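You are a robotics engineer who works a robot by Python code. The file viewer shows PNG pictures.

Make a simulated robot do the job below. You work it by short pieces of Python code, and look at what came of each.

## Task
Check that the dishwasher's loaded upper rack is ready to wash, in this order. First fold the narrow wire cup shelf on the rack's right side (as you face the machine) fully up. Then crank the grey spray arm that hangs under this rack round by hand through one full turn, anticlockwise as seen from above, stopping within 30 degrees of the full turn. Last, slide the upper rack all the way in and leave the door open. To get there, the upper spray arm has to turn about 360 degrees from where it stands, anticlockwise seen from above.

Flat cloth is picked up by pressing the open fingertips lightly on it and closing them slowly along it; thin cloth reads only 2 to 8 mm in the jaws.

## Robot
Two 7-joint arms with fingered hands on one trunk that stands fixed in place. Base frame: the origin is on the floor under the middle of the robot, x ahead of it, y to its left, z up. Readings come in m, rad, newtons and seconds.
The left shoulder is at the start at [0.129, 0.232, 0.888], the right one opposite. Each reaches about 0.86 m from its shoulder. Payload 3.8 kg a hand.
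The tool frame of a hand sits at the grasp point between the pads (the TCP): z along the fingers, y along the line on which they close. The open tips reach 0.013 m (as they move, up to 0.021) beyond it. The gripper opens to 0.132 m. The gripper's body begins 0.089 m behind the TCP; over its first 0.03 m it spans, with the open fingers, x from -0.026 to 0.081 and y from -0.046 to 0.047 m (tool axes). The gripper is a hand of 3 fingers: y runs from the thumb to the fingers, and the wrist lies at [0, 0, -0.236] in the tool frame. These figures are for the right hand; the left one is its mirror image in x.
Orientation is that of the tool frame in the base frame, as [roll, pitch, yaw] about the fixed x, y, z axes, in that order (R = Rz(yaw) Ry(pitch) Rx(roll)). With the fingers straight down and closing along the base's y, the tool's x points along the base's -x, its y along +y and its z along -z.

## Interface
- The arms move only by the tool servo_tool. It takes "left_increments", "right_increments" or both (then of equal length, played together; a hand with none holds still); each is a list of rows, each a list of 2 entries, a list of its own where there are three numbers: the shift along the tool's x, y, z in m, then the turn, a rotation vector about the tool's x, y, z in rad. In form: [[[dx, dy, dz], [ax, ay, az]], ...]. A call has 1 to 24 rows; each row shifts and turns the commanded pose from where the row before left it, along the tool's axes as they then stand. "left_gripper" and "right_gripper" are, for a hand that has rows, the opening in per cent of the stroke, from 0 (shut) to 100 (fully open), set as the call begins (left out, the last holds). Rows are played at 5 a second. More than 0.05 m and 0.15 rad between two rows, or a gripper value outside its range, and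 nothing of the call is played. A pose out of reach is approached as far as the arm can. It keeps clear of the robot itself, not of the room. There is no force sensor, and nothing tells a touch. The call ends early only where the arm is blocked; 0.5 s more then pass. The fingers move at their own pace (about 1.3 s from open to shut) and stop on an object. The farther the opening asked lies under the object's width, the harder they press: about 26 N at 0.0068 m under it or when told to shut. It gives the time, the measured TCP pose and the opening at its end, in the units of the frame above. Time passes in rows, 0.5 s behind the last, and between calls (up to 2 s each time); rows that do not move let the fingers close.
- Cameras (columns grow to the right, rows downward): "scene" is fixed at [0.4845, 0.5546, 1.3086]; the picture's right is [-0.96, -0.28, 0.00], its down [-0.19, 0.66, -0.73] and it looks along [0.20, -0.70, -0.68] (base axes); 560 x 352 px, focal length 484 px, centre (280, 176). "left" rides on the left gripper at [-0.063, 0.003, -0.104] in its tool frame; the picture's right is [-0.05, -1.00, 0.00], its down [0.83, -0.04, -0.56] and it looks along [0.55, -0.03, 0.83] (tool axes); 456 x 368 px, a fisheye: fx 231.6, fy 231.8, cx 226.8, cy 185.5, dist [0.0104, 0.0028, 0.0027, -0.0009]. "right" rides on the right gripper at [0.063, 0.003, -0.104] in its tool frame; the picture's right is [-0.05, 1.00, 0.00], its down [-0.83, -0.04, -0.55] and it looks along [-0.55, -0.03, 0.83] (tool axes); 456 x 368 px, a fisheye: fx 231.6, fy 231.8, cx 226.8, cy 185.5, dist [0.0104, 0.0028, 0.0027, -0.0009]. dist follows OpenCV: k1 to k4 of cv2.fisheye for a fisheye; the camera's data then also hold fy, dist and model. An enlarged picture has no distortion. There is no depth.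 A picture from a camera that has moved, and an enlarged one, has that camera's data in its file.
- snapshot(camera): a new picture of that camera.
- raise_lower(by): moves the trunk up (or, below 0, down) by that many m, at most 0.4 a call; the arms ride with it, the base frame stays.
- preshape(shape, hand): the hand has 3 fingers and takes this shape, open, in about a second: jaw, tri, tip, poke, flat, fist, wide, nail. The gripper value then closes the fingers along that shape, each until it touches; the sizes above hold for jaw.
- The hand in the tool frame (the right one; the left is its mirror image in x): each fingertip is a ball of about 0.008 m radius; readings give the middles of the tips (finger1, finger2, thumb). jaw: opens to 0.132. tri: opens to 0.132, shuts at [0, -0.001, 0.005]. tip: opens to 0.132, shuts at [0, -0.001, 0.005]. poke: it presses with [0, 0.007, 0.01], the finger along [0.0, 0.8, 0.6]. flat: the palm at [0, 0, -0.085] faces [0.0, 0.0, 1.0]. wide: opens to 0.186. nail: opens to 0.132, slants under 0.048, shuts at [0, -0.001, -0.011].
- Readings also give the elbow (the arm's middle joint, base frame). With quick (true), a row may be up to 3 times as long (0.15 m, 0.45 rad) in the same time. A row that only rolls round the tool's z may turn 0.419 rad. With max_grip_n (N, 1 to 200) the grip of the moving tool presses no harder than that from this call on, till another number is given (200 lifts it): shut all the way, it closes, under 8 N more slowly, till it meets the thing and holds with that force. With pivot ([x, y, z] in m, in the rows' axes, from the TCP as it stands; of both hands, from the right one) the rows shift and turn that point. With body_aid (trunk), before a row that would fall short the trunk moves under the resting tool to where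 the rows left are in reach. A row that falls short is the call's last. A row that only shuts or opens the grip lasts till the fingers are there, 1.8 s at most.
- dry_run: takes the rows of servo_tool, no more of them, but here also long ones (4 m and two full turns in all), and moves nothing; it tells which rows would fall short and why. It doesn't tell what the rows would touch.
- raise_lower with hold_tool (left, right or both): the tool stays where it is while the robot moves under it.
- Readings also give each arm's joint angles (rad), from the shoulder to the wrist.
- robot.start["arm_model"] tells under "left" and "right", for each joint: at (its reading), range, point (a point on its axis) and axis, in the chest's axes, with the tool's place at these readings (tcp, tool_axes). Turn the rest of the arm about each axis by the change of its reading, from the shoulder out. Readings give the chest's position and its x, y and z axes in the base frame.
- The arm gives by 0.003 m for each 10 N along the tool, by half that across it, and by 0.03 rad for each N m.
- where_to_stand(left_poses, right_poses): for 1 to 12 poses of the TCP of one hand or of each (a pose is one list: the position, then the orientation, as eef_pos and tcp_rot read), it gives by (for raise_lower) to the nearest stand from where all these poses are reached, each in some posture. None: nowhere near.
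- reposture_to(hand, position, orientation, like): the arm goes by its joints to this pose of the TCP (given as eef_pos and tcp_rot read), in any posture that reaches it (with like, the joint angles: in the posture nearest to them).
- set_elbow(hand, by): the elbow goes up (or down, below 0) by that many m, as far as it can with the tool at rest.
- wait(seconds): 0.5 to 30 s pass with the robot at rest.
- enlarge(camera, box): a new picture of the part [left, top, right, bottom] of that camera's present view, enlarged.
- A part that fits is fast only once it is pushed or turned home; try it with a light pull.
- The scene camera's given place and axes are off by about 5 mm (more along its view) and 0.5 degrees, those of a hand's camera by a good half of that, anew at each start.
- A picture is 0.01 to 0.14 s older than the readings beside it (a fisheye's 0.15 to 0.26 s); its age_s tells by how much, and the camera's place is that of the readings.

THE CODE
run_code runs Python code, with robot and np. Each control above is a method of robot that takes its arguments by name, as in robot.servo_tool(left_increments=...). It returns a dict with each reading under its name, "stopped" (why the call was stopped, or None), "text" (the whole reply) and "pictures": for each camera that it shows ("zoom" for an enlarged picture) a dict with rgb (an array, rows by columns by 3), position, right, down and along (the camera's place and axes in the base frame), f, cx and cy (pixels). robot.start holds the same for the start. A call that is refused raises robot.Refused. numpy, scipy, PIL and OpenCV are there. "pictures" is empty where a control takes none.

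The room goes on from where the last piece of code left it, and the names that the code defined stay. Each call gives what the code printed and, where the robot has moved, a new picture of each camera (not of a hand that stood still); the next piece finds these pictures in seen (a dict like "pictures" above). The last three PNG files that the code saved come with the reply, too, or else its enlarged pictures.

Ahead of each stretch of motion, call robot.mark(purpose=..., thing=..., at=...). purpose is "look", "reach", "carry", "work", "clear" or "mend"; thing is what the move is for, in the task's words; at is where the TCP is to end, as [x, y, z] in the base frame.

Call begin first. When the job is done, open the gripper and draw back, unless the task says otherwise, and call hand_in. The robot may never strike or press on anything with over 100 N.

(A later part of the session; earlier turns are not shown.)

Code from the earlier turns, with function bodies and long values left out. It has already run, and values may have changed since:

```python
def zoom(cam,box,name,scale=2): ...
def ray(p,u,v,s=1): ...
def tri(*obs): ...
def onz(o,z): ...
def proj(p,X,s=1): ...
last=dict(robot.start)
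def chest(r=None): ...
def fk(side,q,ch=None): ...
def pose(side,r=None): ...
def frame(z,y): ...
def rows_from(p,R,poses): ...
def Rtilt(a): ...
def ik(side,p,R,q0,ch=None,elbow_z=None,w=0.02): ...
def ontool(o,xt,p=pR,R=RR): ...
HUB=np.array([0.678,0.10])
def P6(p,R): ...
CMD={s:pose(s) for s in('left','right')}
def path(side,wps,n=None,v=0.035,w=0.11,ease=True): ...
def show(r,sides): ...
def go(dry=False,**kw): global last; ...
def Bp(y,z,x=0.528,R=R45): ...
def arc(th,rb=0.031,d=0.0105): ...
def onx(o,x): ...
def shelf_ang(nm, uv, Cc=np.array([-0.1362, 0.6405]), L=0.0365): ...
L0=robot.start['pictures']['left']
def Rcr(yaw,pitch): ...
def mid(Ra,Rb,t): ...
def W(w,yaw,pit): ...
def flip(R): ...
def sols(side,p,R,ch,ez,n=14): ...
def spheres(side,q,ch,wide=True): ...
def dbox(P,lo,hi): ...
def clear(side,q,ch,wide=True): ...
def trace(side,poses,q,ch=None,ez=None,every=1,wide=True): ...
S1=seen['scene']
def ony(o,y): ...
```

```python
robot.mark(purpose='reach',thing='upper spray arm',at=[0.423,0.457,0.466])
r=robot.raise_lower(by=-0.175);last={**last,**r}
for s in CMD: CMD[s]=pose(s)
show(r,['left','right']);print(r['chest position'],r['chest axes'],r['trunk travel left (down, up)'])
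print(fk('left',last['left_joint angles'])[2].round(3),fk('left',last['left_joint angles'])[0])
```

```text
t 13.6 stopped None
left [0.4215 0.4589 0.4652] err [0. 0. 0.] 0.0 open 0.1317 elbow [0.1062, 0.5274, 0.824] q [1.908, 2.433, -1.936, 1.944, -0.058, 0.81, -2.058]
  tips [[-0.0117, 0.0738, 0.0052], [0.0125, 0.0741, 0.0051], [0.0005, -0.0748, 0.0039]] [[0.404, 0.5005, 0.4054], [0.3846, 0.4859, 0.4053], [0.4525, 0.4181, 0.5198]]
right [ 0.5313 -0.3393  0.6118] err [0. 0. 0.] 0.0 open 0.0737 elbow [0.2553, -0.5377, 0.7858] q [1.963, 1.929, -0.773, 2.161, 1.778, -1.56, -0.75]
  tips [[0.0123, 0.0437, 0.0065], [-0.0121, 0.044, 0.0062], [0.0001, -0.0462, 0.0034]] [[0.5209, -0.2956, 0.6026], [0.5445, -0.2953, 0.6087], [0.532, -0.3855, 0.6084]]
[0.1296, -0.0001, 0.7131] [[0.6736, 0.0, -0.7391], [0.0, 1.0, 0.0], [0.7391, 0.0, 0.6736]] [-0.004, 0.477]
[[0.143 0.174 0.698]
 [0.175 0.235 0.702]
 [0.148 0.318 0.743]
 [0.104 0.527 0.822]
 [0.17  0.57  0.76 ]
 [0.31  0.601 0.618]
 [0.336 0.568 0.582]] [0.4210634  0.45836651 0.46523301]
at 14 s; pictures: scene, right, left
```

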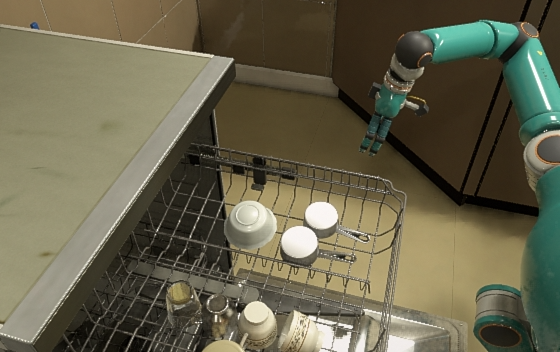

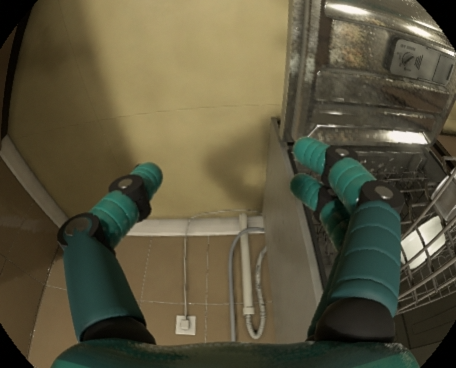

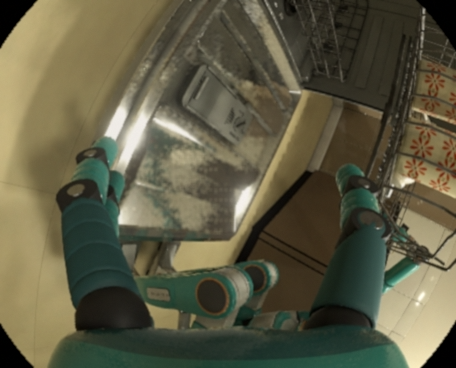

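```python
L2=seen['left']
zoom('left',[355,20,445,200],'b1')
zoom('left',[375,55,425,125],'b2')
zoom('left',[350,110,415,190],'b3')
```

```text
b1 (456, 456, 3) {'position': array([0.4202, 0.5601, 0.5295]), 'right': array([ 0.4359, -0.4788,  0.7621]), 'down': array([-0.8992, -0.1975,  0.3903]), 'along': array([-0.0364, -0.8554, -0.5166]), 'f': 204.1, 'cx': 18.1, 'cy': 437.5, 'age_s': 0.205}
b2 (456, 456, 3) {'position': array([0.4202, 0.5601, 0.5295]), 'right': array([ 0.4359, -0.4788,  0.7621]), 'down': array([-0.8992, -0.1975,  0.3903]), 'along': array([-0.0364, -0.8554, -0.5166]), 'f': 804.1, 'cx': -610.9, 'cy': 703.4, 'age_s': 0.205}
b3 (456, 456, 3) {'position': array([0.4202, 0.5601, 0.5295]), 'right': array([ 0.4359, -0.4788,  0.7621]), 'down': array([-0.8992, -0.1975,  0.3903]), 'along': array([-0.0364, -0.8554, -0.5166]), 'f': 900.7, 'cx': -528.4, 'cy': 413.7, 'age_s': 0.205}
at 14 s; pictures: b1.png, b2.png, b3.png
```

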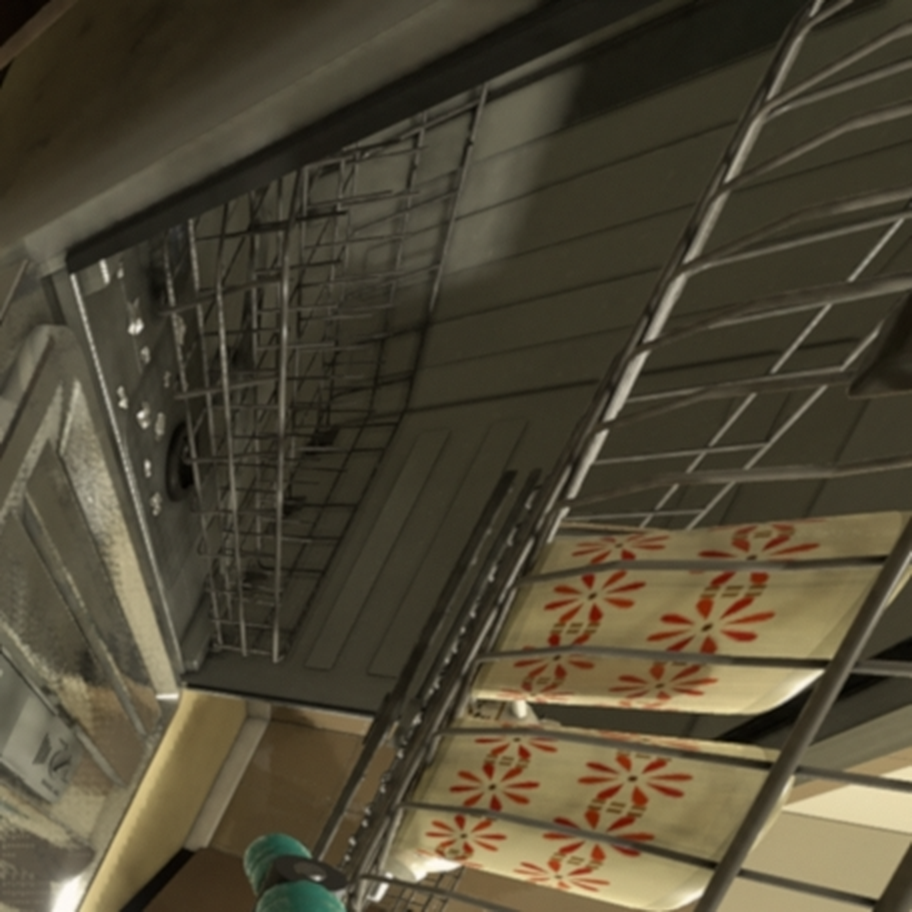

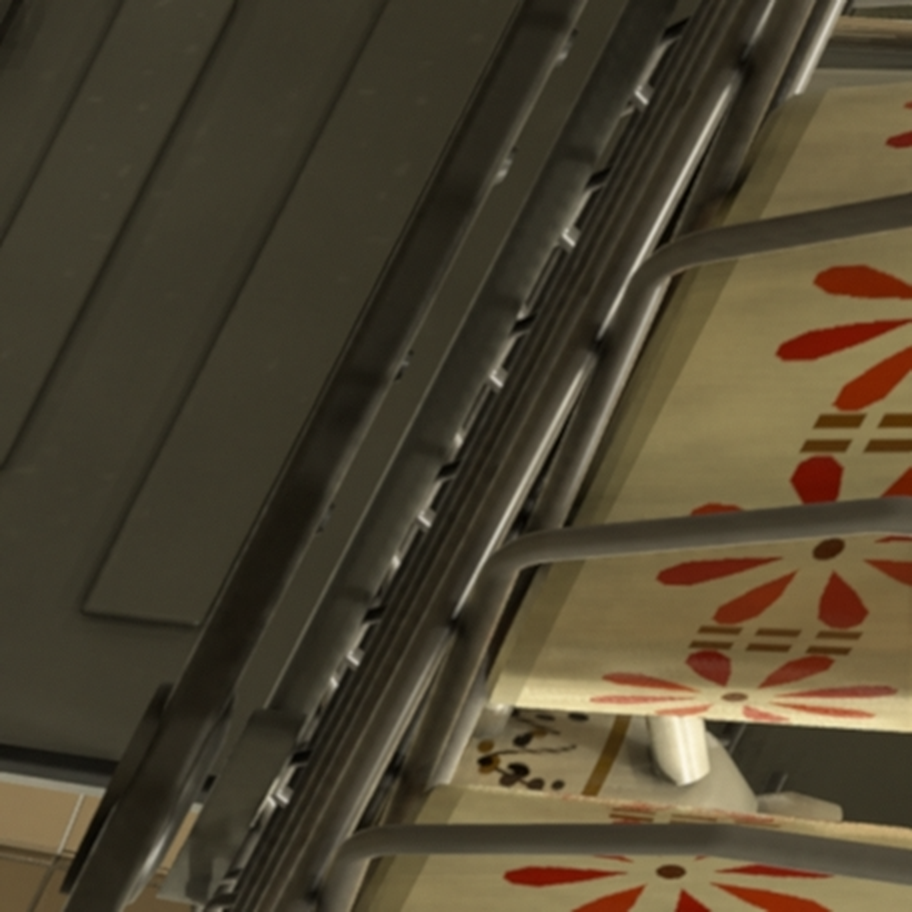

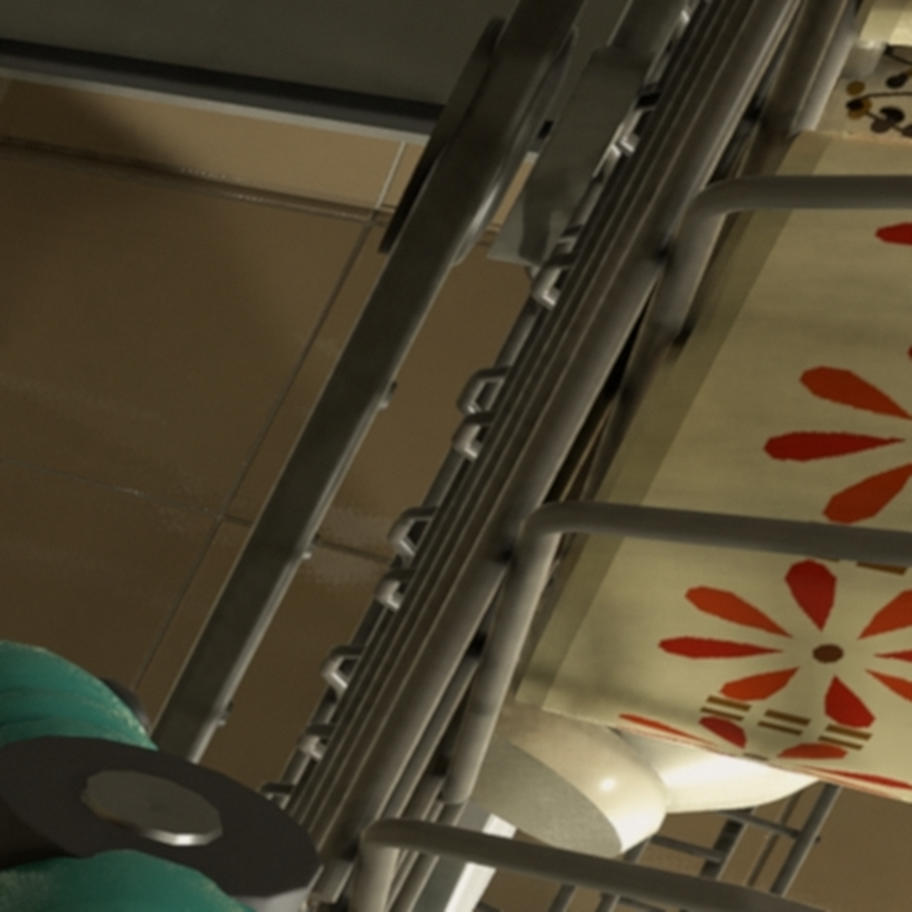

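```python
def onblade(o,off=0.0,ang=189.6):
    p,d=ray(*o);n=np.array([-np.sin(np.radians(ang)),np.cos(np.radians(ang)),0]);c=np.array([*HUB,0])
    t=((c-p)@n-off)/(d@n);return (p+t*d).round(4)
for nm,o in dict(bot1=('b3',325,380),top1=('b3',375,410),bot2=('b3',175,710),top2=('b3',215,728),hubbotA=('b3',383,250),hubbotB=('b3',495,18),hubtopA=('b3',460,263),hubtopB=('b3',577,35),rbot=('b2',420,205),rtop=('b2',480,215),rbot2=('b2',520,0),rtop2=('b2',570,20),ductbot=('b2',515,232),ductbot2=('b2',330,590),reartip=('b1',513,471),reartipb=('b1',505,471),ductend=('b1',533,470)).items():
    print(nm,onblade(o))
print('noz',tri(('b3',305,555),('s5',849,340)),tri(('b3',222,718),('s5',1022,329)),tri(('b3',388,398),('s5',693,293)))
print(tri(('b3',305,555),('l4',373,103)),tri(('b3',222,718),('l4',394,346)))
print('rear tip',tri(('b1',513,471),('s3',405,365)))
```

```text
bot1 [0.6284 0.0916 0.5178]
top1 [0.6246 0.091  0.5289]
bot2 [0.5521 0.0787 0.5208]
top2 [0.551  0.0785 0.5293]
hubbotA [0.6572 0.0965 0.5165]
hubbotB [0.7072 0.1049 0.5157]
hubtopA [0.6575 0.0965 0.5305]
hubtopB [0.7059 0.1047 0.5305]
rbot [0.8149 0.1232 0.5183]
rtop [0.8128 0.1228 0.5296]
rbot2 [0.8576 0.1304 0.5177]
rtop2 [0.853  0.1296 0.5279]
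ductbot [0.8094 0.1222 0.537 ]
ductbot2 [0.7319 0.1091 0.537 ]
reartip [0.8941 0.1366 0.5246]
reartipb [0.8947 0.1367 0.5193]
ductend [0.8935 0.1364 0.5371]
noz (array([0.5925, 0.0818, 0.5296]), [0.0005, 0.0005]) (array([0.5555, 0.0681, 0.5297]), [0.0009, 0.0009]) (array([0.6309, 0.0807, 0.5301]), [0.0013, 0.0013])
(array([0.5905, 0.0874, 0.5295]), [0.0005, 0.0005]) (array([0.5541, 0.0726, 0.5295]), [0.0012, 0.0012])
rear tip (array([0.8975, 0.1289, 0.5247]), [0.0034, 0.0034])
at 14 s; pictures: none, as the robot has not moved
```

```python
HUB=np.array([0.683,0.096])
def clear(side,q,ch,wide=True):
    S=spheres(side,q,ch,wide);P=S[:,:3];r=S[:,3]
    rack=(dbox(P,[0.43,-0.17,0.548],[0.97,0.36,0.73])-r)[S[:,4]<4].min()
    door=(dbox(P,[0.21,-0.2,0.1],[0.8,0.39,0.215])-r).min()
    mach=min((dbox(P,[0.79,-0.21,0.0],[1.4,0.41,0.37])-r).min(),(dbox(P,[0.79,0.37,0.0],[1.4,0.41,0.9])-r).min())
    d=np.c_[np.linalg.norm(P[:,:2]-HUB,axis=1)-0.22,np.abs(P[:,2]-0.523)-0.008]
    disk=(np.linalg.norm(np.maximum(d,0),axis=1)+np.minimum(d.max(1),0)-r)[S[:,4]<4].min()
    return np.round([rack,disk,door,mach],3)
TH=np.array([0,-0.102,-0.013])
def pin(a,r=0.08,z=0.522,yaw=-60,pit=8):
    R=Rcr(yaw,pit);a=np.radians(a);return (np.array([HUB[0]+r*np.cos(a),HUB[1]+r*np.sin(a),z])-R@TH,R)
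qn=np.array(last['left_joint angles']);ch=chest()
for ez in(0.55,0.48,0.43):
  q=qn
  for z in np.linspace(0.82,ez,15): q,e=ik('left',*CMD['left'],q,ch,z,w=0.3)
  print('EZ',ez,q.round(2),round(e,3),fk('left',q)[2][3].round(2))
  pin_in=path('left',[W([0.35,0.54,0.50],-54,-18),W([0.42,0.42,0.41],-58,3),pin(150)])
  q=trace('left',pin_in,q,every=4)
  q=trace('left',[pin(a) for a in range(165,530,15)],q,every=3)
```

```text
EZ 0.55 [ 2.7   2.57 -2.23  1.82 -0.73  1.06 -1.51] 0.024 [0.06 0.53 0.7 ]
[0.428 0.45  0.46 ] [ 2.49  2.57 -2.19  1.92 -0.55  0.91 -1.66] 0.0 el [0.05 0.53 0.74] wr [0.31 0.6  0.61] clr [0.084 0.212 0.197 0.322]
[0.481 0.36  0.427] [ 2.4   2.12 -2.57  1.89  0.5   0.84 -2.65] 0.0 el [0.18 0.55 0.75] wr [0.35 0.54 0.5 ] clr [0.038 0.137 0.112 0.29 ]
[0.536 0.237 0.422] [ 1.16  1.65 -1.29  1.88  0.9   0.93 -3.  ] 0.0 el [0.27 0.54 0.67] wr [0.41 0.44 0.42] clr [0.049 0.039 0.097 0.234]
[0.607 0.135 0.423] [ 1.32  1.33 -1.22  1.72  0.88  0.78 -2.97] 0.0 el [0.32 0.5  0.58] wr [0.49 0.34 0.39] clr [0.036 0.023 0.097 0.162]
[0.627 0.113 0.423] [ 1.37  1.25 -1.22  1.65  0.86  0.76 -2.95] 0.0 el [0.34 0.48 0.57] wr [0.51 0.32 0.39] clr [0.028 0.024 0.097 0.14 ]
[0.619 0.093 0.423] [ 1.34  1.22 -1.18  1.69  0.88  0.7  -3.  ] 0.0 el [0.34 0.48 0.56] wr [0.5  0.3  0.39] clr [0.026 0.024 0.097 0.148]
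[0.627 0.033 0.423] [ 1.29  1.05 -1.01  1.68  0.78  0.51 -3.  ] 0.0 el [0.34 0.45 0.51] wr [0.51 0.24 0.39] clr [0.033 0.024 0.097 0.14 ]
[ 0.676 -0.005  0.423] [ 1.44  0.92 -1.08  1.49  0.75  0.51 -2.92] 0.0 el [0.38 0.4  0.51] wr [0.56 0.2  0.39] clr [0.009 0.024 0.097 0.094]
[0.737 0.003 0.423] [ 1.61  0.86 -1.2   1.21  0.69  0.64 -2.72] 0.0 el [0.41 0.37 0.53] wr [0.62 0.21 0.39] clr [-0.031  0.015  0.097  0.034]
[0.774 0.052 0.423] [ 1.68  0.87 -1.28  0.99  0.63  0.81 -2.55] 0.0 el [0.43 0.37 0.54] wr [0.66 0.25 0.39] clr [-0.051  0.01   0.097 -0.003]
[0.766 0.113 0.423] [ 1.65  0.97 -1.3   1.    0.62  0.9  -2.5 ] 0.0 el [0.41 0.4  0.55] wr [0.65 0.32 0.39] clr [-0.023  0.024  0.097  0.005]
[0.717 0.15  0.423] [ 1.53  1.14 -1.26  1.24  0.66  0.89 -2.59] 0.0 el [0.38 0.45 0.57] wr [0.6  0.35 0.39] clr [0.016 0.024 0.097 0.054]
[0.657 0.142 0.423] [ 1.39  1.25 -1.19  1.51  0.75  0.81 -2.78] 0.0 el [0.34 0.48 0.57] wr [0.54 0.34 0.39] clr [0.031 0.024 0.097 0.112]
[0.619 0.093 0.423] [ 1.31  1.21 -1.13  1.69  0.83  0.68 -2.97] 0.0 el [0.33 0.48 0.55] wr [0.5  0.3  0.39] clr [0.03  0.024 0.097 0.148]
EZ 0.48 [ 2.77  2.57 -2.25  1.78 -0.78  1.1  -1.48] 0.032 [0.07 0.54 0.69]
[0.428 0.45  0.46 ] [ 2.49  2.57 -2.19  1.92 -0.55  0.91 -1.66] 0.0 el [0.05 0.53 0.74] wr [0.31 0.6  0.61] clr [0.084 0.212 0.197 0.322]
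[0.481 0.36  0.427] [ 2.4   2.12 -2.57  1.89  0.5   0.84 -2.65] 0.0 el [0.18 0.55 0.75] wr [0.35 0.54 0.5 ] clr [0.038 0.137 0.112 0.29 ]
[0.536 0.237 0.422] [ 1.16  1.65 -1.29  1.88  0.9   0.93 -3.  ] 0.0 el [0.27 0.54 0.67] wr [0.41 0.44 0.42] clr [0.049 0.039 0.097 0.234]
[0.607 0.135 0.423] [ 1.32  1.33 -1.22  1.72  0.88  0.78 -2.97] 0.0 el [0.32 0.5  0.58] wr [0.49 0.34 0.39] clr [0.036 0.023 0.097 0.162]
[0.627 0.113 0.423] [ 1.37  1.25 -1.22  1.65  0.86  0.76 -2.95] 0.0 el [0.34 0.48 0.57] wr [0.51 0.32 0.39] clr [0.028 0.024 0.097 0.14 ]
[0.619 0.093 0.423] [ 1.34  1.22 -1.18  1.69  0.88  0.7  -3.  ] 0.0 el [0.34 0.48 0.56] wr [0.5  0.3  0.39] clr [0.026 0.024 0.097 0.148]
[0.627 0.033 0.423] [ 1.29  1.05 -1.01  1.68  0.78  0.51 -3.  ] 0.0 el [0.34 0.45 0.51] wr [0.51 0.24 0.39] clr [0.033 0.024 0.097 0.14 ]
[ 0.676 -0.005  0.423] [ 1.44  0.92 -1.08  1.49  0.75  0.51 -2.92] 0.0 el [0.38 0.4  0.51] wr [0.56 0.2  0.39] clr [0.009 0.024 0.097 0.094]
[0.737 0.003 0.423] [ 1.61  0.86 -1.2   1.21  0.69  0.64 -2.72] 0.0 el [0.41 0.37 0.53] wr [0.62 0.21 0.39] clr [-0.031  0.015  0.097  0.034]
[0.774 0.052 0.423] [ 1.68  0.87 -1.28  0.99  0.63  0.81 -2.55] 0.0 el [0.43 0.37 0.54] wr [0.66 0.25 0.39] clr [-0.051  0.01   0.097 -0.003]
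[0.766 0.113 0.423] [ 1.65  0.97 -1.3   1.    0.62  0.9  -2.5 ] 0.0 el [0.41 0.4  0.55] wr [0.65 0.32 0.39] clr [-0.023  0.024  0.097  0.005]
[0.717 0.15  0.423] [ 1.53  1.14 -1.26  1.24  0.66  0.89 -2.59] 0.0 el [0.38 0.45 0.57] wr [0.6  0.35 0.39] clr [0.016 0.024 0.097 0.054]
[0.657 0.142 0.423] [ 1.39  1.25 -1.19  1.51  0.75  0.81 -2.78] 0.0 el [0.34 0.48 0.57] wr [0.54 0.34 0.39] clr [0.031 0.024 0.097 0.112]
[0.619 0.093 0.423] [ 1.31  1.21 -1.13  1.69  0.83  0.68 -2.97] 0.0 el [0.33 0.48 0.55] wr [0.5  0.3  0.39] clr [0.03  0.024 0.097 0.148]
EZ 0.43 [ 2.82  2.57 -2.27  1.76 -0.81  1.13 -1.46] 0.036 [0.07 0.54 0.68]
[0.428 0.45  0.46 ] [ 2.49  2.57 -2.19  1.92 -0.55  0.91 -1.66] 0.0 el [0.05 0.53 0.74] wr [0.31 0.6  0.61] clr [0.084 0.212 0.197 0.322]
[0.481 0.36  0.427] [ 2.4   2.12 -2.57  1.89  0.5   0.84 -2.65] 0.0 el [0.18 0.55 0.75] wr [0.35 0.54 0.5 ] clr [0.038 0.137 0.112 0.29 ]
[0.536 0.237 0.422] [ 1.16  1.65 -1.29  1.88  0.9   0.93 -3.  ] 0.0 el [0.27 0.54 0.67] wr [0.41 0.44 0.42] clr [0.049 0.039 0.097 0.234]
[0.607 0.135 0.423] [ 1.32  1.33 -1.22  1.72  0.88  0.78 -2.97] 0.0 el [0.32 0.5  0.58] wr [0.49 0.34 0.39] clr [0.036 0.023 0.097 0.162]
[0.627 0.113 0.423] [ 1.37  1.25 -1.22  1.65  0.86  0.76 -2.95] 0.0 el [0.34 0.48 0.57] wr [0.51 0.32 0.39] clr [0.028 0.024 0.097 0.14 ]
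[0.619 0.093 0.423] [ 1.34  1.22 -1.18  1.69  0.88  0.7  -3.  ] 0.0 el [0.34 0.48 0.56] wr [0.5  0.3  0.39] clr [0.026 0.024 0.097 0.148]
[0.627 0.033 0.423] [ 1.29  1.05 -1.01  1.68  0.78  0.51 -3.  ] 0.0 el [0.34 0.45 0.51] wr [0.51 0.24 0.39] clr [0.033 0.024 0.097 0.14 ]
[ 0.676 -0.005  0.423] [ 1.44  0.92 -1.08  1.49  0.75  0.51 -2.92] 0.0 el [0.38 0.4  0.51] wr [0.56 0.2  0.39] clr [0.009 0.024 0.097 0.094]
[0.737 0.003 0.423] [ 1.61  0.86 -1.2   1.21  0.69  0.64 -2.72] 0.0 el [0.41 0.37 0.53] wr [0.62 0.21 0.39] clr [-0.031  0.015  0.097  0.034]
[0.774 0.052 0.423] [ 1.68  0.87 -1.28  0.99  0.63  0.81 -2.55] 0.0 el [0.43 0.37 0.54] wr [0.66 0.25 0.39] clr [-0.051  0.01   0.097 -0.003]
[0.766 0.113 0.423] [ 1.65  0.97 -1.3   1.    0.62  0.9  -2.5 ] 0.0 el [0.41 0.4  0.55] wr [0.65 0.32 0.39] clr [-0.023  0.024  0.097  0.005]
[0.717 0.15  0.423] [ 1.53  1.14 -1.26  1.24  0.66  0.89 -2.59] 0.0 el [0.38 0.45 0.57] wr [0.6  0.35 0.39] clr [0.016 0.024 0.097 0.054]
[0.657 0.142 0.423] [ 1.39  1.25 -1.19  1.51  0.75  0.81 -2.78] 0.0 el [0.34 0.48 0.57] wr [0.54 0.34 0.39] clr [0.031 0.024 0.097 0.112]
[0.619 0.093 0.423] [ 1.31  1.21 -1.13  1.69  0.83  0.68 -2.97] 0.0 el [0.33 0.48 0.55] wr [0.5  0.3  0.39] clr [0.03  0.024 0.097 0.148]
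at 14 s; pictures: none, as the robot has not moved
```

```python
res=[]
for P in ((0.42,0.46,0.44),(0.40,0.38,0.43),(0.46,0.36,0.42),(0.50,0.30,0.41),(0.52,0.42,0.42),(0.40,0.50,0.40)):
 for yaw,pit in((-55,-10),(-55,-30),(-40,-15)):
  for ez in(0.44,0.52):
    R=Rcr(yaw,pit);qa,e=ik('left',np.array(P),R,np.array([0.6,1.0,0.1,1.8,-0.9,1.0,-1.7]),ch,ez,w=0.3)
    qs=[qn+(qa-qn)*t for t in np.linspace(0,1,21)];T=np.array([fk('left',q,ch)[0] for q in qs])
    c=np.min([clear('left',q,ch,False) for q in qs],axis=0)
    print(P,yaw,pit,ez,qa.round(2),round(e,3),c,np.linalg.norm(np.diff(T,axis=0),axis=1).sum().round(2),T[10].round(2))
```

```text
(0.42, 0.46, 0.44) -55 -10 0.44 [ 0.45  0.59  1.08  1.57 -1.11  1.76 -1.38] 0.0 [-0.071 -0.005  0.158  0.17 ] 0.62 [0.51 0.2  0.52]
(0.42, 0.46, 0.44) -55 -10 0.52 [ 0.14  0.82  0.79  1.56 -0.74  1.43 -1.63] 0.0 [-0.014  0.004  0.148  0.193] 0.52 [0.5  0.23 0.46]
(0.42, 0.46, 0.44) -55 -30 0.44 [ 0.5   0.62  1.16  1.79 -1.41  1.88 -1.17] 0.0 [-0.092 -0.012  0.174  0.187] 0.62 [0.49 0.19 0.52]
(0.42, 0.46, 0.44) -55 -30 0.52 [ 0.15  0.82  0.95  1.77 -1.12  1.47 -1.3 ] 0.0 [-0.04  -0.021  0.159  0.207] 0.54 [0.48 0.21 0.46]
(0.42, 0.46, 0.44) -40 -15 0.44 [ 0.31  0.47  1.1   1.84 -1.2   1.48 -1.25] 0.0 [-0.074 -0.022  0.159  0.198] 0.71 [0.49 0.15 0.5 ]
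(0.42, 0.46, 0.44) -40 -15 0.52 [ 0.02  0.67  0.86  1.83 -0.88  1.14 -1.46] 0.0 [-0.017 -0.004  0.144  0.218] 0.62 [0.48 0.18 0.44]
(0.4, 0.38, 0.43) -55 -10 0.44 [ 0.28  0.45  0.93  1.88 -1.07  1.54 -1.38] 0.0 [-0.051 -0.031  0.132  0.216] 0.62 [0.45 0.15 0.48]
(0.4, 0.38, 0.43) -55 -10 0.52 [ 0.02  0.7   0.7   1.87 -0.77  1.23 -1.62] 0.0 [-0.003  0.025  0.132  0.235] 0.54 [0.44 0.18 0.43]
(0.4, 0.38, 0.43) -55 -30 0.44 [ 0.33  0.49  1.02  2.09 -1.37  1.65 -1.1 ] 0.0 [-0.076 -0.03   0.14   0.227] 0.62 [0.42 0.15 0.48]
(0.4, 0.38, 0.43) -55 -30 0.52 [ 0.04  0.71  0.85  2.07 -1.18  1.29 -1.22] 0.0 [-0.036  0.     0.14   0.246] 0.56 [0.42 0.17 0.44]
(0.4, 0.38, 0.43) -40 -15 0.44 [ 0.2   0.3   0.97  2.11 -1.24  1.33 -1.24] 0.0 [-0.053 -0.028  0.133  0.239] 0.72 [0.42 0.11 0.48]
(0.4, 0.38, 0.43) -40 -15 0.52 [-0.07  0.54  0.75  2.09 -0.97  0.98 -1.43] 0.0 [-0.008  0.027  0.122  0.25 ] 0.64 [0.42 0.14 0.43]
(0.46, 0.36, 0.42) -55 -10 0.44 [ 0.35  0.55  0.77  1.83 -1.1   1.38 -1.38] 0.0 [-0.045 -0.027  0.122  0.214] 0.59 [0.47 0.16 0.46]
(0.46, 0.36, 0.42) -55 -10 0.52 [ 0.13  0.85  0.54  1.82 -0.74  1.06 -1.64] 0.0 [0.002 0.015 0.122 0.224] 0.49 [0.47 0.2  0.42]
(0.46, 0.36, 0.42) -55 -30 0.44 [ 0.41  0.59  0.85  2.03 -1.45  1.51 -1.05] 0.0 [-0.068 -0.031  0.13   0.223] 0.58 [0.44 0.16 0.46]
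(0.46, 0.36, 0.42) -55 -30 0.52 [ 0.15  0.85  0.69  2.02 -1.22  1.14 -1.15] 0.0 [-0.03   0.01   0.13   0.237] 0.51 [0.44 0.19 0.42]
(0.46, 0.36, 0.42) -40 -15 0.44 [ 0.25  0.42  0.79  2.07 -1.31  1.13 -1.19] 0.0 [-0.046 -0.022  0.123  0.236] 0.68 [0.44 0.12 0.45]
(0.46, 0.36, 0.42) -40 -15 0.52 [ 0.02  0.71  0.59  2.06 -0.99  0.77 -1.39] 0.0 [-0.003  0.018  0.109  0.243] 0.59 [0.44 0.16 0.4 ]
(0.5, 0.3, 0.41) -55 -10 0.44 [ 0.38  0.6   0.55  1.9  -1.15  1.14 -1.36] 0.0 [-0.032 -0.017  0.112  0.223] 0.56 [0.47 0.15 0.43]
(0.5, 0.3, 0.41) -55 -10 0.52 [ 0.22  0.94  0.32  1.89 -0.73  0.81 -1.65] 0.0 [0.009 0.025 0.11  0.226] 0.45 [0.47 0.21 0.4 ]
(0.5, 0.3, 0.41) -55 -30 0.44 [ 0.45  0.64  0.62  2.09 -1.56  1.31 -0.94] 0.0 [-0.063 -0.021  0.12   0.23 ] 0.55 [0.44 0.16 0.43]
(0.5, 0.3, 0.41) -55 -30 0.52 [ 0.26  0.95  0.47  2.08 -1.35  0.93 -0.99] 0.0 [-0.032  0.017  0.114  0.24 ] 0.47 [0.45 0.2  0.4 ]
(0.5, 0.3, 0.41) -40 -15 0.44 [ 0.28  0.5   0.55  2.14 -1.44  0.89 -1.09] 0.0 [-0.035 -0.011  0.113  0.244] 0.65 [0.44 0.12 0.41]
(0.5, 0.3, 0.41) -40 -15 0.52 [ 0.1   0.85  0.36  2.13 -1.1   0.49 -1.29] 0.0 [-0.     0.031  0.086  0.247] 0.54 [0.45 0.18 0.38]
(0.52, 0.42, 0.42) -55 -10 0.44 [ 0.58  0.68  0.81  1.5  -1.15  1.52 -1.41] 0.0 [-0.063 -0.015  0.126  0.137] 0.56 [0.54 0.21 0.49]
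(0.52, 0.42, 0.42) -55 -10 0.52 [ 0.33  0.99  0.49  1.49 -0.68  1.2  -1.66] 0.0 [-0.003 -0.005  0.126  0.161] 0.44 [0.53 0.26 0.44]
(0.52, 0.42, 0.42) -55 -30 0.44 [ 0.65  0.7   0.88  1.71 -1.52  1.66 -1.14] 0.0 [-0.085 -0.013  0.138  0.15 ] 0.56 [0.52 0.2  0.49]
(0.52, 0.42, 0.42) -55 -30 0.52 [ 0.35  0.98  0.66  1.69 -1.17  1.25 -1.24] 0.0 [-0.034 -0.015  0.137  0.169] 0.46 [0.51 0.25 0.44]
(0.52, 0.42, 0.42) -40 -15 0.44 [ 0.42  0.6   0.81  1.79 -1.27  1.2  -1.22] 0.0 [-0.055 -0.04   0.127  0.17 ] 0.64 [0.51 0.17 0.46]
(0.52, 0.42, 0.42) -40 -15 0.52 [ 0.18  0.88  0.59  1.78 -0.87  0.85 -1.44] 0.0 [-0.005  0.004  0.127  0.191] 0.54 [0.51 0.22 0.42]
(0.4, 0.5, 0.4) -55 -10 0.44 [ 0.51  0.62  1.15  1.32 -1.2   1.92 -1.54] 0.0 [-0.07  -0.006  0.148  0.14 ] 0.63 [0.55 0.24 0.52]
(0.4, 0.5, 0.4) -55 -10 0.52 [ 0.17  0.86  0.73  1.3  -0.71  1.56 -1.79] 0.0 [0.002 0.026 0.12  0.17 ] 0.5 [0.52 0.27 0.45]
(0.4, 0.5, 0.4) -55 -30 0.44 [ 0.52  0.62  1.21  1.58 -1.48  1.95 -1.37] 0.0 [-0.085 -0.008  0.165  0.163] 0.63 [0.52 0.22 0.51]
(0.4, 0.5, 0.4) -55 -30 0.52 [ 0.15  0.82  0.92  1.57 -1.11  1.53 -1.49] 0.0 [-0.023  0.001  0.128  0.187] 0.54 [0.5  0.24 0.45]
(0.4, 0.5, 0.4) -40 -15 0.44 [ 0.34  0.49  1.13  1.61 -1.19  1.58 -1.42] 0.0 [-0.061 -0.018  0.141  0.169] 0.7 [0.52 0.18 0.5 ]
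(0.4, 0.5, 0.4) -40 -15 0.52 [ 0.03  0.7   0.83  1.6  -0.81  1.25 -1.64] 0.0 [-0.002  0.004  0.113  0.198] 0.6 [0.5  0.21 0.43]
at 14 s; pictures: none, as the robot has not moved
```

```python
def swivel(side,q,P,R,ch,ez,show=True):
    z0=fk(side,q,ch)[2][3][2];cl=[]
    for z in np.linspace(z0,ez,25):
        q,e=ik(side,P,R,q,ch,z,w=0.05);cl.append(clear(side,q,ch,False))
    if show: print('  swivel->',q.round(2),round(e,3),fk(side,q,ch)[2][3].round(2),np.min(cl,axis=0))
    return q
for w1 in (W([0.40,0.49,0.47],-65,-25),W([0.42,0.50,0.46],-70,-15),W([0.38,0.46,0.47],-62,-25)):
    pa=path('left',[w1]);print(len(pa))
    q=trace('left',pa,qn,every=2,wide=False)
    q=swivel('left',q,*w1,ch,0.43)
    sv=CMD['left'];CMD['left']=w1
    pb=path('left',[pin(150,yaw=-55,pit=5)]);CMD['left']=sv
    q=trace('left',pb,q,every=3)
    q=trace('left',[pin(a,yaw=-55,pit=5) for a in range(165,530,15)],q,every=4);print()
```

```text
8
[0.426 0.448 0.459] [ 1.93  2.4  -1.96  1.95 -0.04  0.8  -2.08] 0.0 el [0.11 0.53 0.82] wr [0.32 0.59 0.61] clr [0.083 0.211 0.194 0.325]
[0.445 0.403 0.432] [ 2.03  2.28 -2.09  1.97  0.05  0.73 -2.21] 0.0 el [0.14 0.54 0.79] wr [0.34 0.56 0.57] clr [0.055 0.169 0.15  0.31 ]
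[0.467 0.352 0.403] [ 2.13  2.1  -2.26  1.95  0.26  0.69 -2.44] 0.0 el [0.19 0.55 0.77] wr [0.37 0.53 0.52] clr [0.06  0.127 0.113 0.294]
[0.486 0.307 0.377] [ 2.1   1.88 -2.32  1.9   0.55  0.73 -2.74] 0.0 el [0.26 0.54 0.74] wr [0.39 0.5  0.48] clr [0.08  0.101 0.084 0.264]
[0.49  0.296 0.37 ] [ 2.08  1.82 -2.31  1.88  0.61  0.75 -2.79] 0.0 el [0.28 0.54 0.74] wr [0.4  0.49 0.47] clr [0.083 0.098 0.077 0.258]
  swivel-> [ 0.5   0.62  0.57  1.87 -1.42  1.41 -1.26] 0.0 [0.11 0.43 0.43] [0.083 0.098 0.077 0.258]
[0.498 0.286 0.373] [ 0.52  0.6   0.56  1.88 -1.42  1.39 -1.25] 0.0 el [0.11 0.42 0.43] wr [0.4  0.48 0.47] clr [0.079 0.082 0.062 0.252]
[0.549 0.219 0.392] [ 0.65  0.46  0.46  1.87 -1.46  1.26 -1.25] 0.0 el [0.14 0.37 0.4 ] wr [0.44 0.42 0.44] clr [0.068 0.035 0.072 0.214]
[0.605 0.146 0.413] [ 0.79  0.28  0.37  1.79 -1.49  1.11 -1.33] 0.0 el [0.18 0.3  0.37] wr [0.47 0.34 0.41] clr [0.058 0.025 0.088 0.172]
[0.626 0.118 0.422] [ 0.86  0.2   0.35  1.73 -1.48  1.06 -1.39] 0.0 el [0.2  0.28 0.37] wr [0.49 0.31 0.4 ] clr [0.055 0.022 0.096 0.148]
[0.618 0.099 0.422] [ 0.84  0.17  0.32  1.77 -1.52  1.03 -1.39] 0.0 el [0.19 0.27 0.37] wr [0.48 0.29 0.4 ] clr [0.055 0.022 0.096 0.156]
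[0.639 0.022 0.422] [ 0.92  0.07  0.2   1.71 -1.66  0.93 -1.39] 0.0 el [0.21 0.22 0.37] wr [0.5  0.21 0.4 ] clr [0.055 0.022 0.096 0.136]
[0.716 0.001 0.422] [ 1.16  0.09  0.23  1.41 -1.63  0.9  -1.48] 0.0 el [0.28 0.21 0.39] wr [0.58 0.19 0.4 ] clr [0.055 0.022 0.096 0.058]
[0.773 0.057 0.422] [ 1.31  0.22  0.33  1.14 -1.51  1.   -1.58] 0.0 el [0.34 0.24 0.42] wr [0.64 0.25 0.4 ] clr [0.055 0.022 0.096 0.002]
[0.752 0.135 0.422] [ 1.23  0.32  0.4   1.2  -1.44  1.11 -1.55] 0.0 el [0.32 0.28 0.41] wr [0.62 0.33 0.4 ] clr [0.055 0.022 0.096 0.022]
[0.675 0.155 0.422] [ 0.99  0.29  0.42  1.52 -1.43  1.13 -1.44] 0.0 el [0.25 0.29 0.38] wr [0.54 0.35 0.4 ] clr [0.055 0.022 0.096 0.1  ]
[0.618 0.099 0.422] [ 0.84  0.15  0.33  1.77 -1.53  1.05 -1.39] 0.0 el [0.19 0.26 0.37] wr [0.48 0.29 0.4 ] clr [0.055 0.022 0.096 0.156]

8
[0.427 0.447 0.461] [ 1.94  2.4  -1.96  1.94 -0.04  0.81 -2.08] 0.0 el [0.11 0.53 0.81] wr [0.32 0.6  0.61] clr [0.083 0.211 0.194 0.325]
[0.448 0.399 0.442] [ 2.05  2.27 -2.11  1.93  0.08  0.81 -2.24] 0.0 el [0.15 0.55 0.79] wr [0.34 0.57 0.57] clr [0.051 0.168 0.156 0.31 ]
[0.471 0.346 0.422] [ 2.13  2.06 -2.27  1.89  0.32  0.85 -2.5 ] 0.0 el [0.21 0.55 0.76] wr [0.38 0.54 0.52] clr [0.044 0.123 0.128 0.284]
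[0.493 0.297 0.403] [ 2.07  1.82 -2.29  1.81  0.57  0.96 -2.74] 0.0 el [0.28 0.54 0.74] wr [0.41 0.51 0.47] clr [0.066 0.088 0.107 0.25 ]
[0.498 0.286 0.399] [ 2.04  1.76 -2.28  1.79  0.61  0.99 -2.78] 0.0 el [0.29 0.54 0.73] wr [0.42 0.5  0.46] clr [0.071 0.082 0.102 0.242]
  swivel-> [ 0.56  0.65  0.55  1.77 -1.23  1.45 -1.35] 0.0 [0.13 0.43 0.43] [0.071 0.082 0.102 0.242]
[0.507 0.275 0.4  ] [ 0.57  0.62  0.53  1.78 -1.24  1.42 -1.34] 0.0 el [0.13 0.42 0.42] wr [0.42 0.49 0.46] clr [0.058 0.068 0.081 0.236]
[0.562 0.202 0.41 ] [ 0.69  0.46  0.42  1.81 -1.34  1.23 -1.32] 0.0 el [0.16 0.37 0.39] wr [0.45 0.41 0.43] clr [0.056 0.023 0.087 0.2  ]
[0.618 0.129 0.42 ] [ 0.82  0.27  0.32  1.75 -1.43  1.04 -1.38] 0.0 el [0.19 0.3  0.37] wr [0.49 0.32 0.4 ] clr [0.055 0.022 0.094 0.158]
[0.626 0.118 0.422] [ 0.84  0.24  0.31  1.73 -1.44  1.01 -1.4 ] 0.0 el [0.19 0.29 0.37] wr [0.49 0.31 0.4 ] clr [0.055 0.022 0.096 0.148]
[0.618 0.099 0.422] [ 0.82  0.21  0.27  1.77 -1.48  0.99 -1.39] 0.0 el [0.19 0.28 0.37] wr [0.48 0.29 0.4 ] clr [0.055 0.022 0.096 0.156]
[0.639 0.022 0.422] [ 0.91  0.11  0.16  1.71 -1.62  0.88 -1.39] 0.0 el [0.21 0.24 0.37] wr [0.5  0.21 0.4 ] clr [0.055 0.022 0.096 0.136]
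[0.716 0.001 0.422] [ 1.15  0.13  0.19  1.41 -1.58  0.86 -1.48] 0.0 el [0.28 0.22 0.39] wr [0.58 0.19 0.4 ] clr [0.055 0.022 0.096 0.058]
[0.773 0.057 0.422] [ 1.31  0.25  0.29  1.14 -1.47  0.97 -1.59] 0.0 el [0.34 0.25 0.42] wr [0.64 0.25 0.4 ] clr [0.055 0.022 0.096 0.002]
[0.752 0.135 0.422] [ 1.22  0.35  0.36  1.2  -1.4   1.08 -1.55] 0.0 el [0.32 0.29 0.41] wr [0.62 0.33 0.4 ] clr [0.055 0.022 0.096 0.022]
[0.675 0.155 0.422] [ 0.98  0.32  0.38  1.52 -1.39  1.09 -1.45] 0.0 el [0.24 0.3  0.39] wr [0.54 0.35 0.4 ] clr [0.055 0.022 0.096 0.1  ]
[0.618 0.099 0.422] [ 0.83  0.2   0.29  1.77 -1.49  1.   -1.39] 0.0 el [0.19 0.27 0.37] wr [0.48 0.29 0.4 ] clr [0.055 0.022 0.096 0.156]

9
[0.425 0.448 0.46 ] [ 1.93  2.41 -1.96  1.95 -0.05  0.79 -2.07] 0.0 el [0.11 0.53 0.82] wr [0.31 0.59 0.61] clr [0.083 0.212 0.195 0.326]
[0.439 0.403 0.437] [ 2.02  2.32 -2.07  2.01  0.03  0.7  -2.18] 0.0 el [0.13 0.54 0.8 ] wr [0.33 0.56 0.58] clr [0.052 0.172 0.155 0.316]
[0.455 0.352 0.411] [ 2.15  2.19 -2.26  2.03  0.19  0.62 -2.38] 0.0 el [0.17 0.55 0.77] wr [0.35 0.52 0.53] clr [0.051 0.131 0.122 0.308]
[0.471 0.301 0.385] [ 2.22  1.97 -2.43  2.02  0.56  0.61 -2.76] 0.0 el [0.23 0.55 0.75] wr [0.37 0.48 0.49] clr [0.066 0.1   0.093 0.286]
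[0.48  0.271 0.37 ] [ 2.15  1.82 -2.42  2.    0.8   0.67 -2.98] 0.0 el [0.28 0.54 0.74] wr [0.38 0.46 0.47] clr [0.072 0.09  0.077 0.274]
  swivel-> [ 0.43  0.58  0.52  1.99 -1.47  1.3  -1.19] 0.0 [0.09 0.42 0.43] [0.072 0.09  0.077 0.274]
[0.489 0.262 0.373] [ 0.45  0.57  0.51  1.99 -1.47  1.29 -1.19] 0.0 el [0.09 0.41 0.43] wr [0.39 0.45 0.47] clr [0.071 0.074 0.062 0.267]
[0.543 0.205 0.392] [ 0.61  0.45  0.42  1.93 -1.48  1.18 -1.21] 0.0 el [0.13 0.37 0.4 ] wr [0.42 0.4  0.44] clr [0.068 0.035 0.072 0.225]
[0.603 0.142 0.413] [ 0.78  0.29  0.34  1.8  -1.48  1.07 -1.33] 0.0 el [0.18 0.31 0.38] wr [0.47 0.34 0.41] clr [0.058 0.025 0.088 0.174]
[0.626 0.118 0.422] [ 0.85  0.23  0.32  1.73 -1.46  1.03 -1.4 ] 0.0 el [0.19 0.28 0.37] wr [0.49 0.31 0.4 ] clr [0.055 0.022 0.096 0.148]
[0.618 0.099 0.422] [ 0.83  0.19  0.29  1.77 -1.5   1.   -1.39] 0.0 el [0.19 0.27 0.37] wr [0.48 0.29 0.4 ] clr [0.055 0.022 0.096 0.156]
[0.639 0.022 0.422] [ 0.91  0.09  0.17  1.71 -1.63  0.9  -1.39] 0.0 el [0.21 0.23 0.37] wr [0.5  0.21 0.4 ] clr [0.055 0.022 0.096 0.136]
[0.716 0.001 0.422] [ 1.15  0.11  0.2   1.41 -1.6   0.88 -1.48] 0.0 el [0.28 0.22 0.39] wr [0.58 0.19 0.4 ] clr [0.055 0.022 0.096 0.058]
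[0.773 0.057 0.422] [ 1.31  0.24  0.3   1.14 -1.48  0.98 -1.59] 0.0 el [0.34 0.24 0.42] wr [0.64 0.25 0.4 ] clr [0.055 0.022 0.096 0.002]
[0.752 0.135 0.422] [ 1.22  0.34  0.37  1.2  -1.41  1.09 -1.55] 0.0 el [0.32 0.29 0.41] wr [0.62 0.33 0.4 ] clr [0.055 0.022 0.096 0.022]
[0.675 0.155 0.422] [ 0.98  0.31  0.39  1.52 -1.4   1.1  -1.44] 0.0 el [0.25 0.3  0.38] wr [0.54 0.35 0.4 ] clr [0.055 0.022 0.096 0.1  ]
[0.618 0.099 0.422] [ 0.83  0.18  0.3   1.77 -1.51  1.02 -1.39] 0.0 el [0.19 0.27 0.37] wr [0.48 0.29 0.4 ] clr [0.055 0.022 0.096 0.156]
at 14 s; pictures: none, as the robot has not moved
```

```python
print('dial',tri(('l2',313,335),('k3',415,497)))
print('panel ridge corner',tri(('l3',510,455),('k3',676,385)),tri(('l2',700,510),('k3',255,405)))
zoom('left',[270,0,380,110],'lr')
zoom('right',[290,110,456,240],'rr')
```

```text
dial (array([0.5466, 0.1031, 0.2099]), [0.0035, 0.0035])
panel ridge corner (array([0.4679, 0.32  , 0.2372]), [0.0043, 0.0043]) (array([ 0.4666, -0.1316,  0.207 ]), [0.0116, 0.0116])
lr (456, 456, 3) {'position': array([0.4202, 0.5601, 0.5295]), 'right': array([ 0.4359, -0.4788,  0.7621]), 'down': array([-0.8992, -0.1975,  0.3903]), 'along': array([-0.0364, -0.8554, -0.5166]), 'f': 496.4, 'cx': -79.4, 'cy': 625.3, 'age_s': 0.205}
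rr (456, 456, 3) {'position': array([ 0.4451, -0.3376,  0.6983]), 'right': array([0.0537, 0.9985, 0.0111]), 'down': array([ 0.6744, -0.0445,  0.737 ]), 'along': array([ 0.7364, -0.0321, -0.6757]), 'f': 354.7, 'cx': -99.4, 'cy': 255.1, 'age_s': 0.171}
at 14 s; pictures: lr.png, rr.png
```

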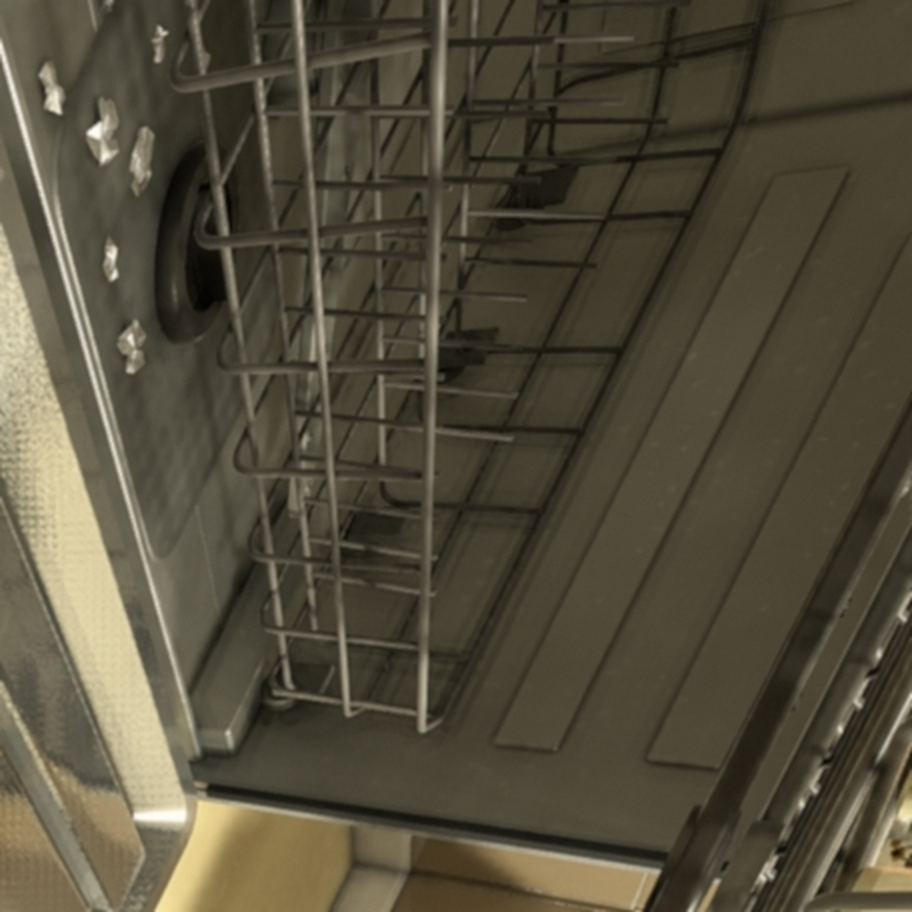

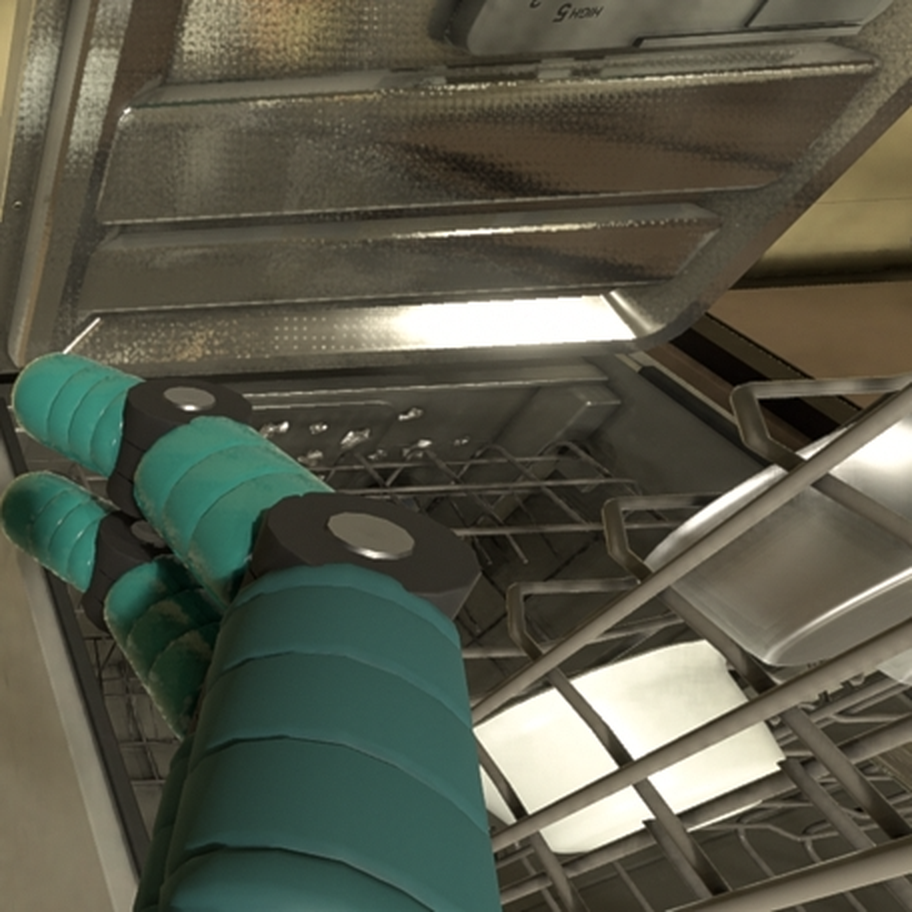

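```python
print('lower rack top front corner',ony(('lr',424,730),-0.14),'tub front edge',ony(('lr',400,828),-0.18))
w1=W([0.41,0.495,0.47],-68,-19)
pa=path('left',[w1]);go(dry=True,left=pa)
robot.mark(purpose='reach',thing='upper spray arm',at=pa[-1][0].round(3).tolist())
r=go(left=pa)
print(r['chest position'])
```

```text
lower rack top front corner [ 0.8889 -0.14    0.3434] tub front edge [ 0.8412 -0.18    0.3486]
every row is in reach
left fingertips at the last pose, as now bent (base frame): [[0.499, 0.31, 0.322], [0.477, 0.301, 0.322], [0.505, 0.262, 0.463]]
t 15.6 stopped None
left [0.4962 0.2883 0.3936] err [0.0026 0.0002 0.0004] 0.009 open 0.1317 elbow [0.2747, 0.5407, 0.7325] q [2.028, 1.826, -2.234, 1.861, 0.581, 0.864, -2.756]
  tips [[-0.0117, 0.0738, 0.0052], [0.0125, 0.0741, 0.0051], [0.0005, -0.0748, 0.0039]] [[0.5, 0.3106, 0.3222], [0.4775, 0.3015, 0.3218], [0.5062, 0.262, 0.463]]
[0.1316, -0.0004, 0.71]
at 16 s; pictures: scene, left
```

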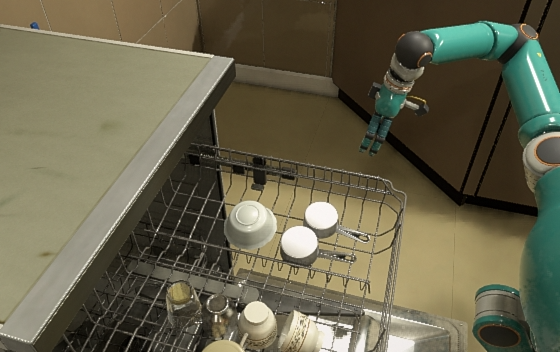

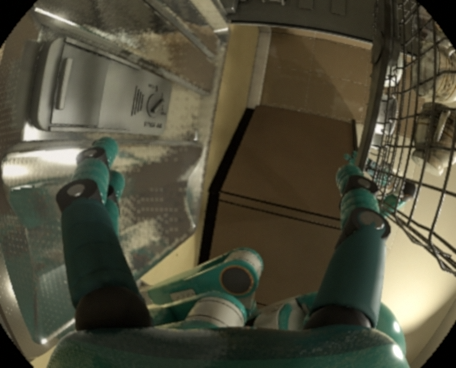

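```python
r=robot.set_elbow(hand='left',by=-0.28);last={**last,**r};show(r,['left']);print(r['text'][:300])
```

```text
t 18.8 stopped None
left [0.4956 0.2892 0.3934] err [0.002  0.0011 0.0002] 0.007 open 0.1317 elbow [0.1954, 0.5603, 0.6672] q [0.251, 1.62, -0.152, 1.829, 0.068, 0.74, -2.271]
  tips [[-0.0117, 0.0738, 0.0052], [0.0125, 0.0741, 0.0051], [0.0005, -0.0748, 0.0039]] [[0.4994, 0.3115, 0.322], [0.477, 0.3025, 0.3216], [0.5055, 0.2629, 0.4628]]
time: 18.8
left_eef_pos: [0.4956, 0.2892, 0.3934]
left_tcp_rot: [-1.903, 0.004, -2.752]
left_opening: 0.1317
left_shape: jaw
left_fingertips: [[-0.0117, 0.0738, 0.0052], [0.0125, 0.0741, 0.0051], [0.0005, -0.0748, 0.0039]]
left_joint angles: [0.251, 1.62, -0.152, 1.829, 0.068, 0.74, -2.271]
left_elb
at 19 s; pictures: scene
```

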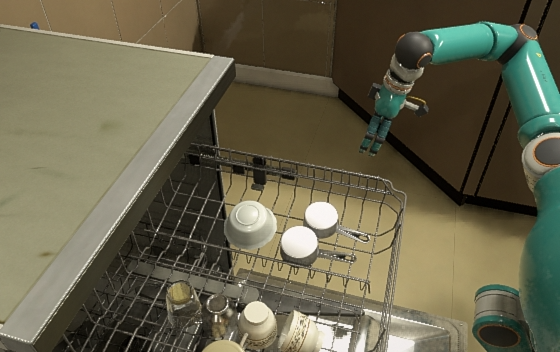

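```python
print(r['text'][-400:])
r=robot.set_elbow(hand='left',by=-0.215);last={**last,**r};show(r,['left'])
```

```text
ning: 0.0737
right_shape: jaw
right_fingertips: [[0.0123, 0.0437, 0.0065], [-0.0121, 0.044, 0.0062], [0.0001, -0.0462, 0.0034]]
right_joint angles: [1.929, 1.927, -0.726, 2.154, 1.785, -1.574, -0.75]
right_elbow: [0.2575, -0.536, 0.7792]
trunk travel left (down, up): [0.001, 0.483]
chest position: [0.1309, 0.0004, 0.7091]
chest axes: [[0.6753, 0.0, -0.7375], [0.0, 1.0, 0.0], [0.7375, 0.0, 0.6753]]
t 20.7 stopped None
left [0.4953 0.2889 0.3936] err [0.0017 0.0008 0.0004] 0.009 open 0.1317 elbow [0.1128, 0.4563, 0.4512] q [0.463, 0.737, 0.492, 1.841, -1.211, 1.307, -1.328]
  tips [[-0.0117, 0.0738, 0.0052], [0.0125, 0.0741, 0.0051], [0.0005, -0.0748, 0.0039]] [[0.4991, 0.3112, 0.3222], [0.4766, 0.3021, 0.3218], [0.5053, 0.2626, 0.463]]
at 21 s; pictures: scene
```

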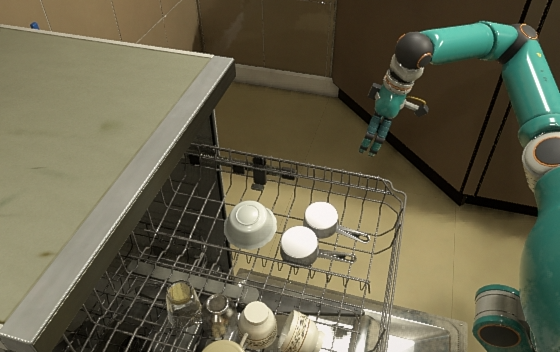

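```python
r=robot.preshape(shape='wide',hand='left');last={**last,**r};show(r,['left'])
zoom('left',[330,0,456,200],'u1')
zoom('left',[350,0,420,80],'u2')
zoom('left',[325,100,405,190],'u3')
```

```text
t 21.6 stopped None
left [0.4955 0.2888 0.3937] err [0.0019 0.0007 0.0005] 0.007 open 0.1844 elbow [0.1139, 0.4588, 0.4494] q [0.463, 0.74, 0.49, 1.841, -1.208, 1.306, -1.33]
  tips [[-0.0114, 0.1008, -0.0122], [0.0122, 0.1007, -0.0118], [-0.0011, -0.101, -0.0154]] [[0.4895, 0.3343, 0.3024], [0.4678, 0.325, 0.3023], [0.5031, 0.2721, 0.4942]]
u1 (456, 456, 3) {'position': array([0.5147, 0.404 , 0.4226]), 'right': array([ 0.1683, -0.2812,  0.9447]), 'down': array([-0.9631,  0.1573,  0.2184]), 'along': array([-0.21  , -0.9467, -0.2444]), 'f': 203.8, 'cx': 18.8, 'cy': 436.8, 'age_s': 0.205}
u2 (456, 456, 3) {'position': array([0.5147, 0.404 , 0.4226]), 'right': array([ 0.1683, -0.2812,  0.9447]), 'down': array([-0.9631,  0.1573,  0.2184]), 'along': array([-0.21  , -0.9467, -0.2444]), 'f': 284.7, 'cx': -154.8, 'cy': 610.3, 'age_s': 0.205}
u3 (456, 456, 3) {'position': array([0.5147, 0.404 , 0.4226]), 'right': array([ 0.1683, -0.2812,  0.9447]), 'down': array([-0.9631,  0.1573,  0.2184]), 'along': array([-0.21  , -0.9467, -0.2444]), 'f': 805.7, 'cx': -363.1, 'cy': 414.4, 'age_s': 0.205}
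at 22 s; pictures: scene, left, u1.png, u2.png, u3.png
```

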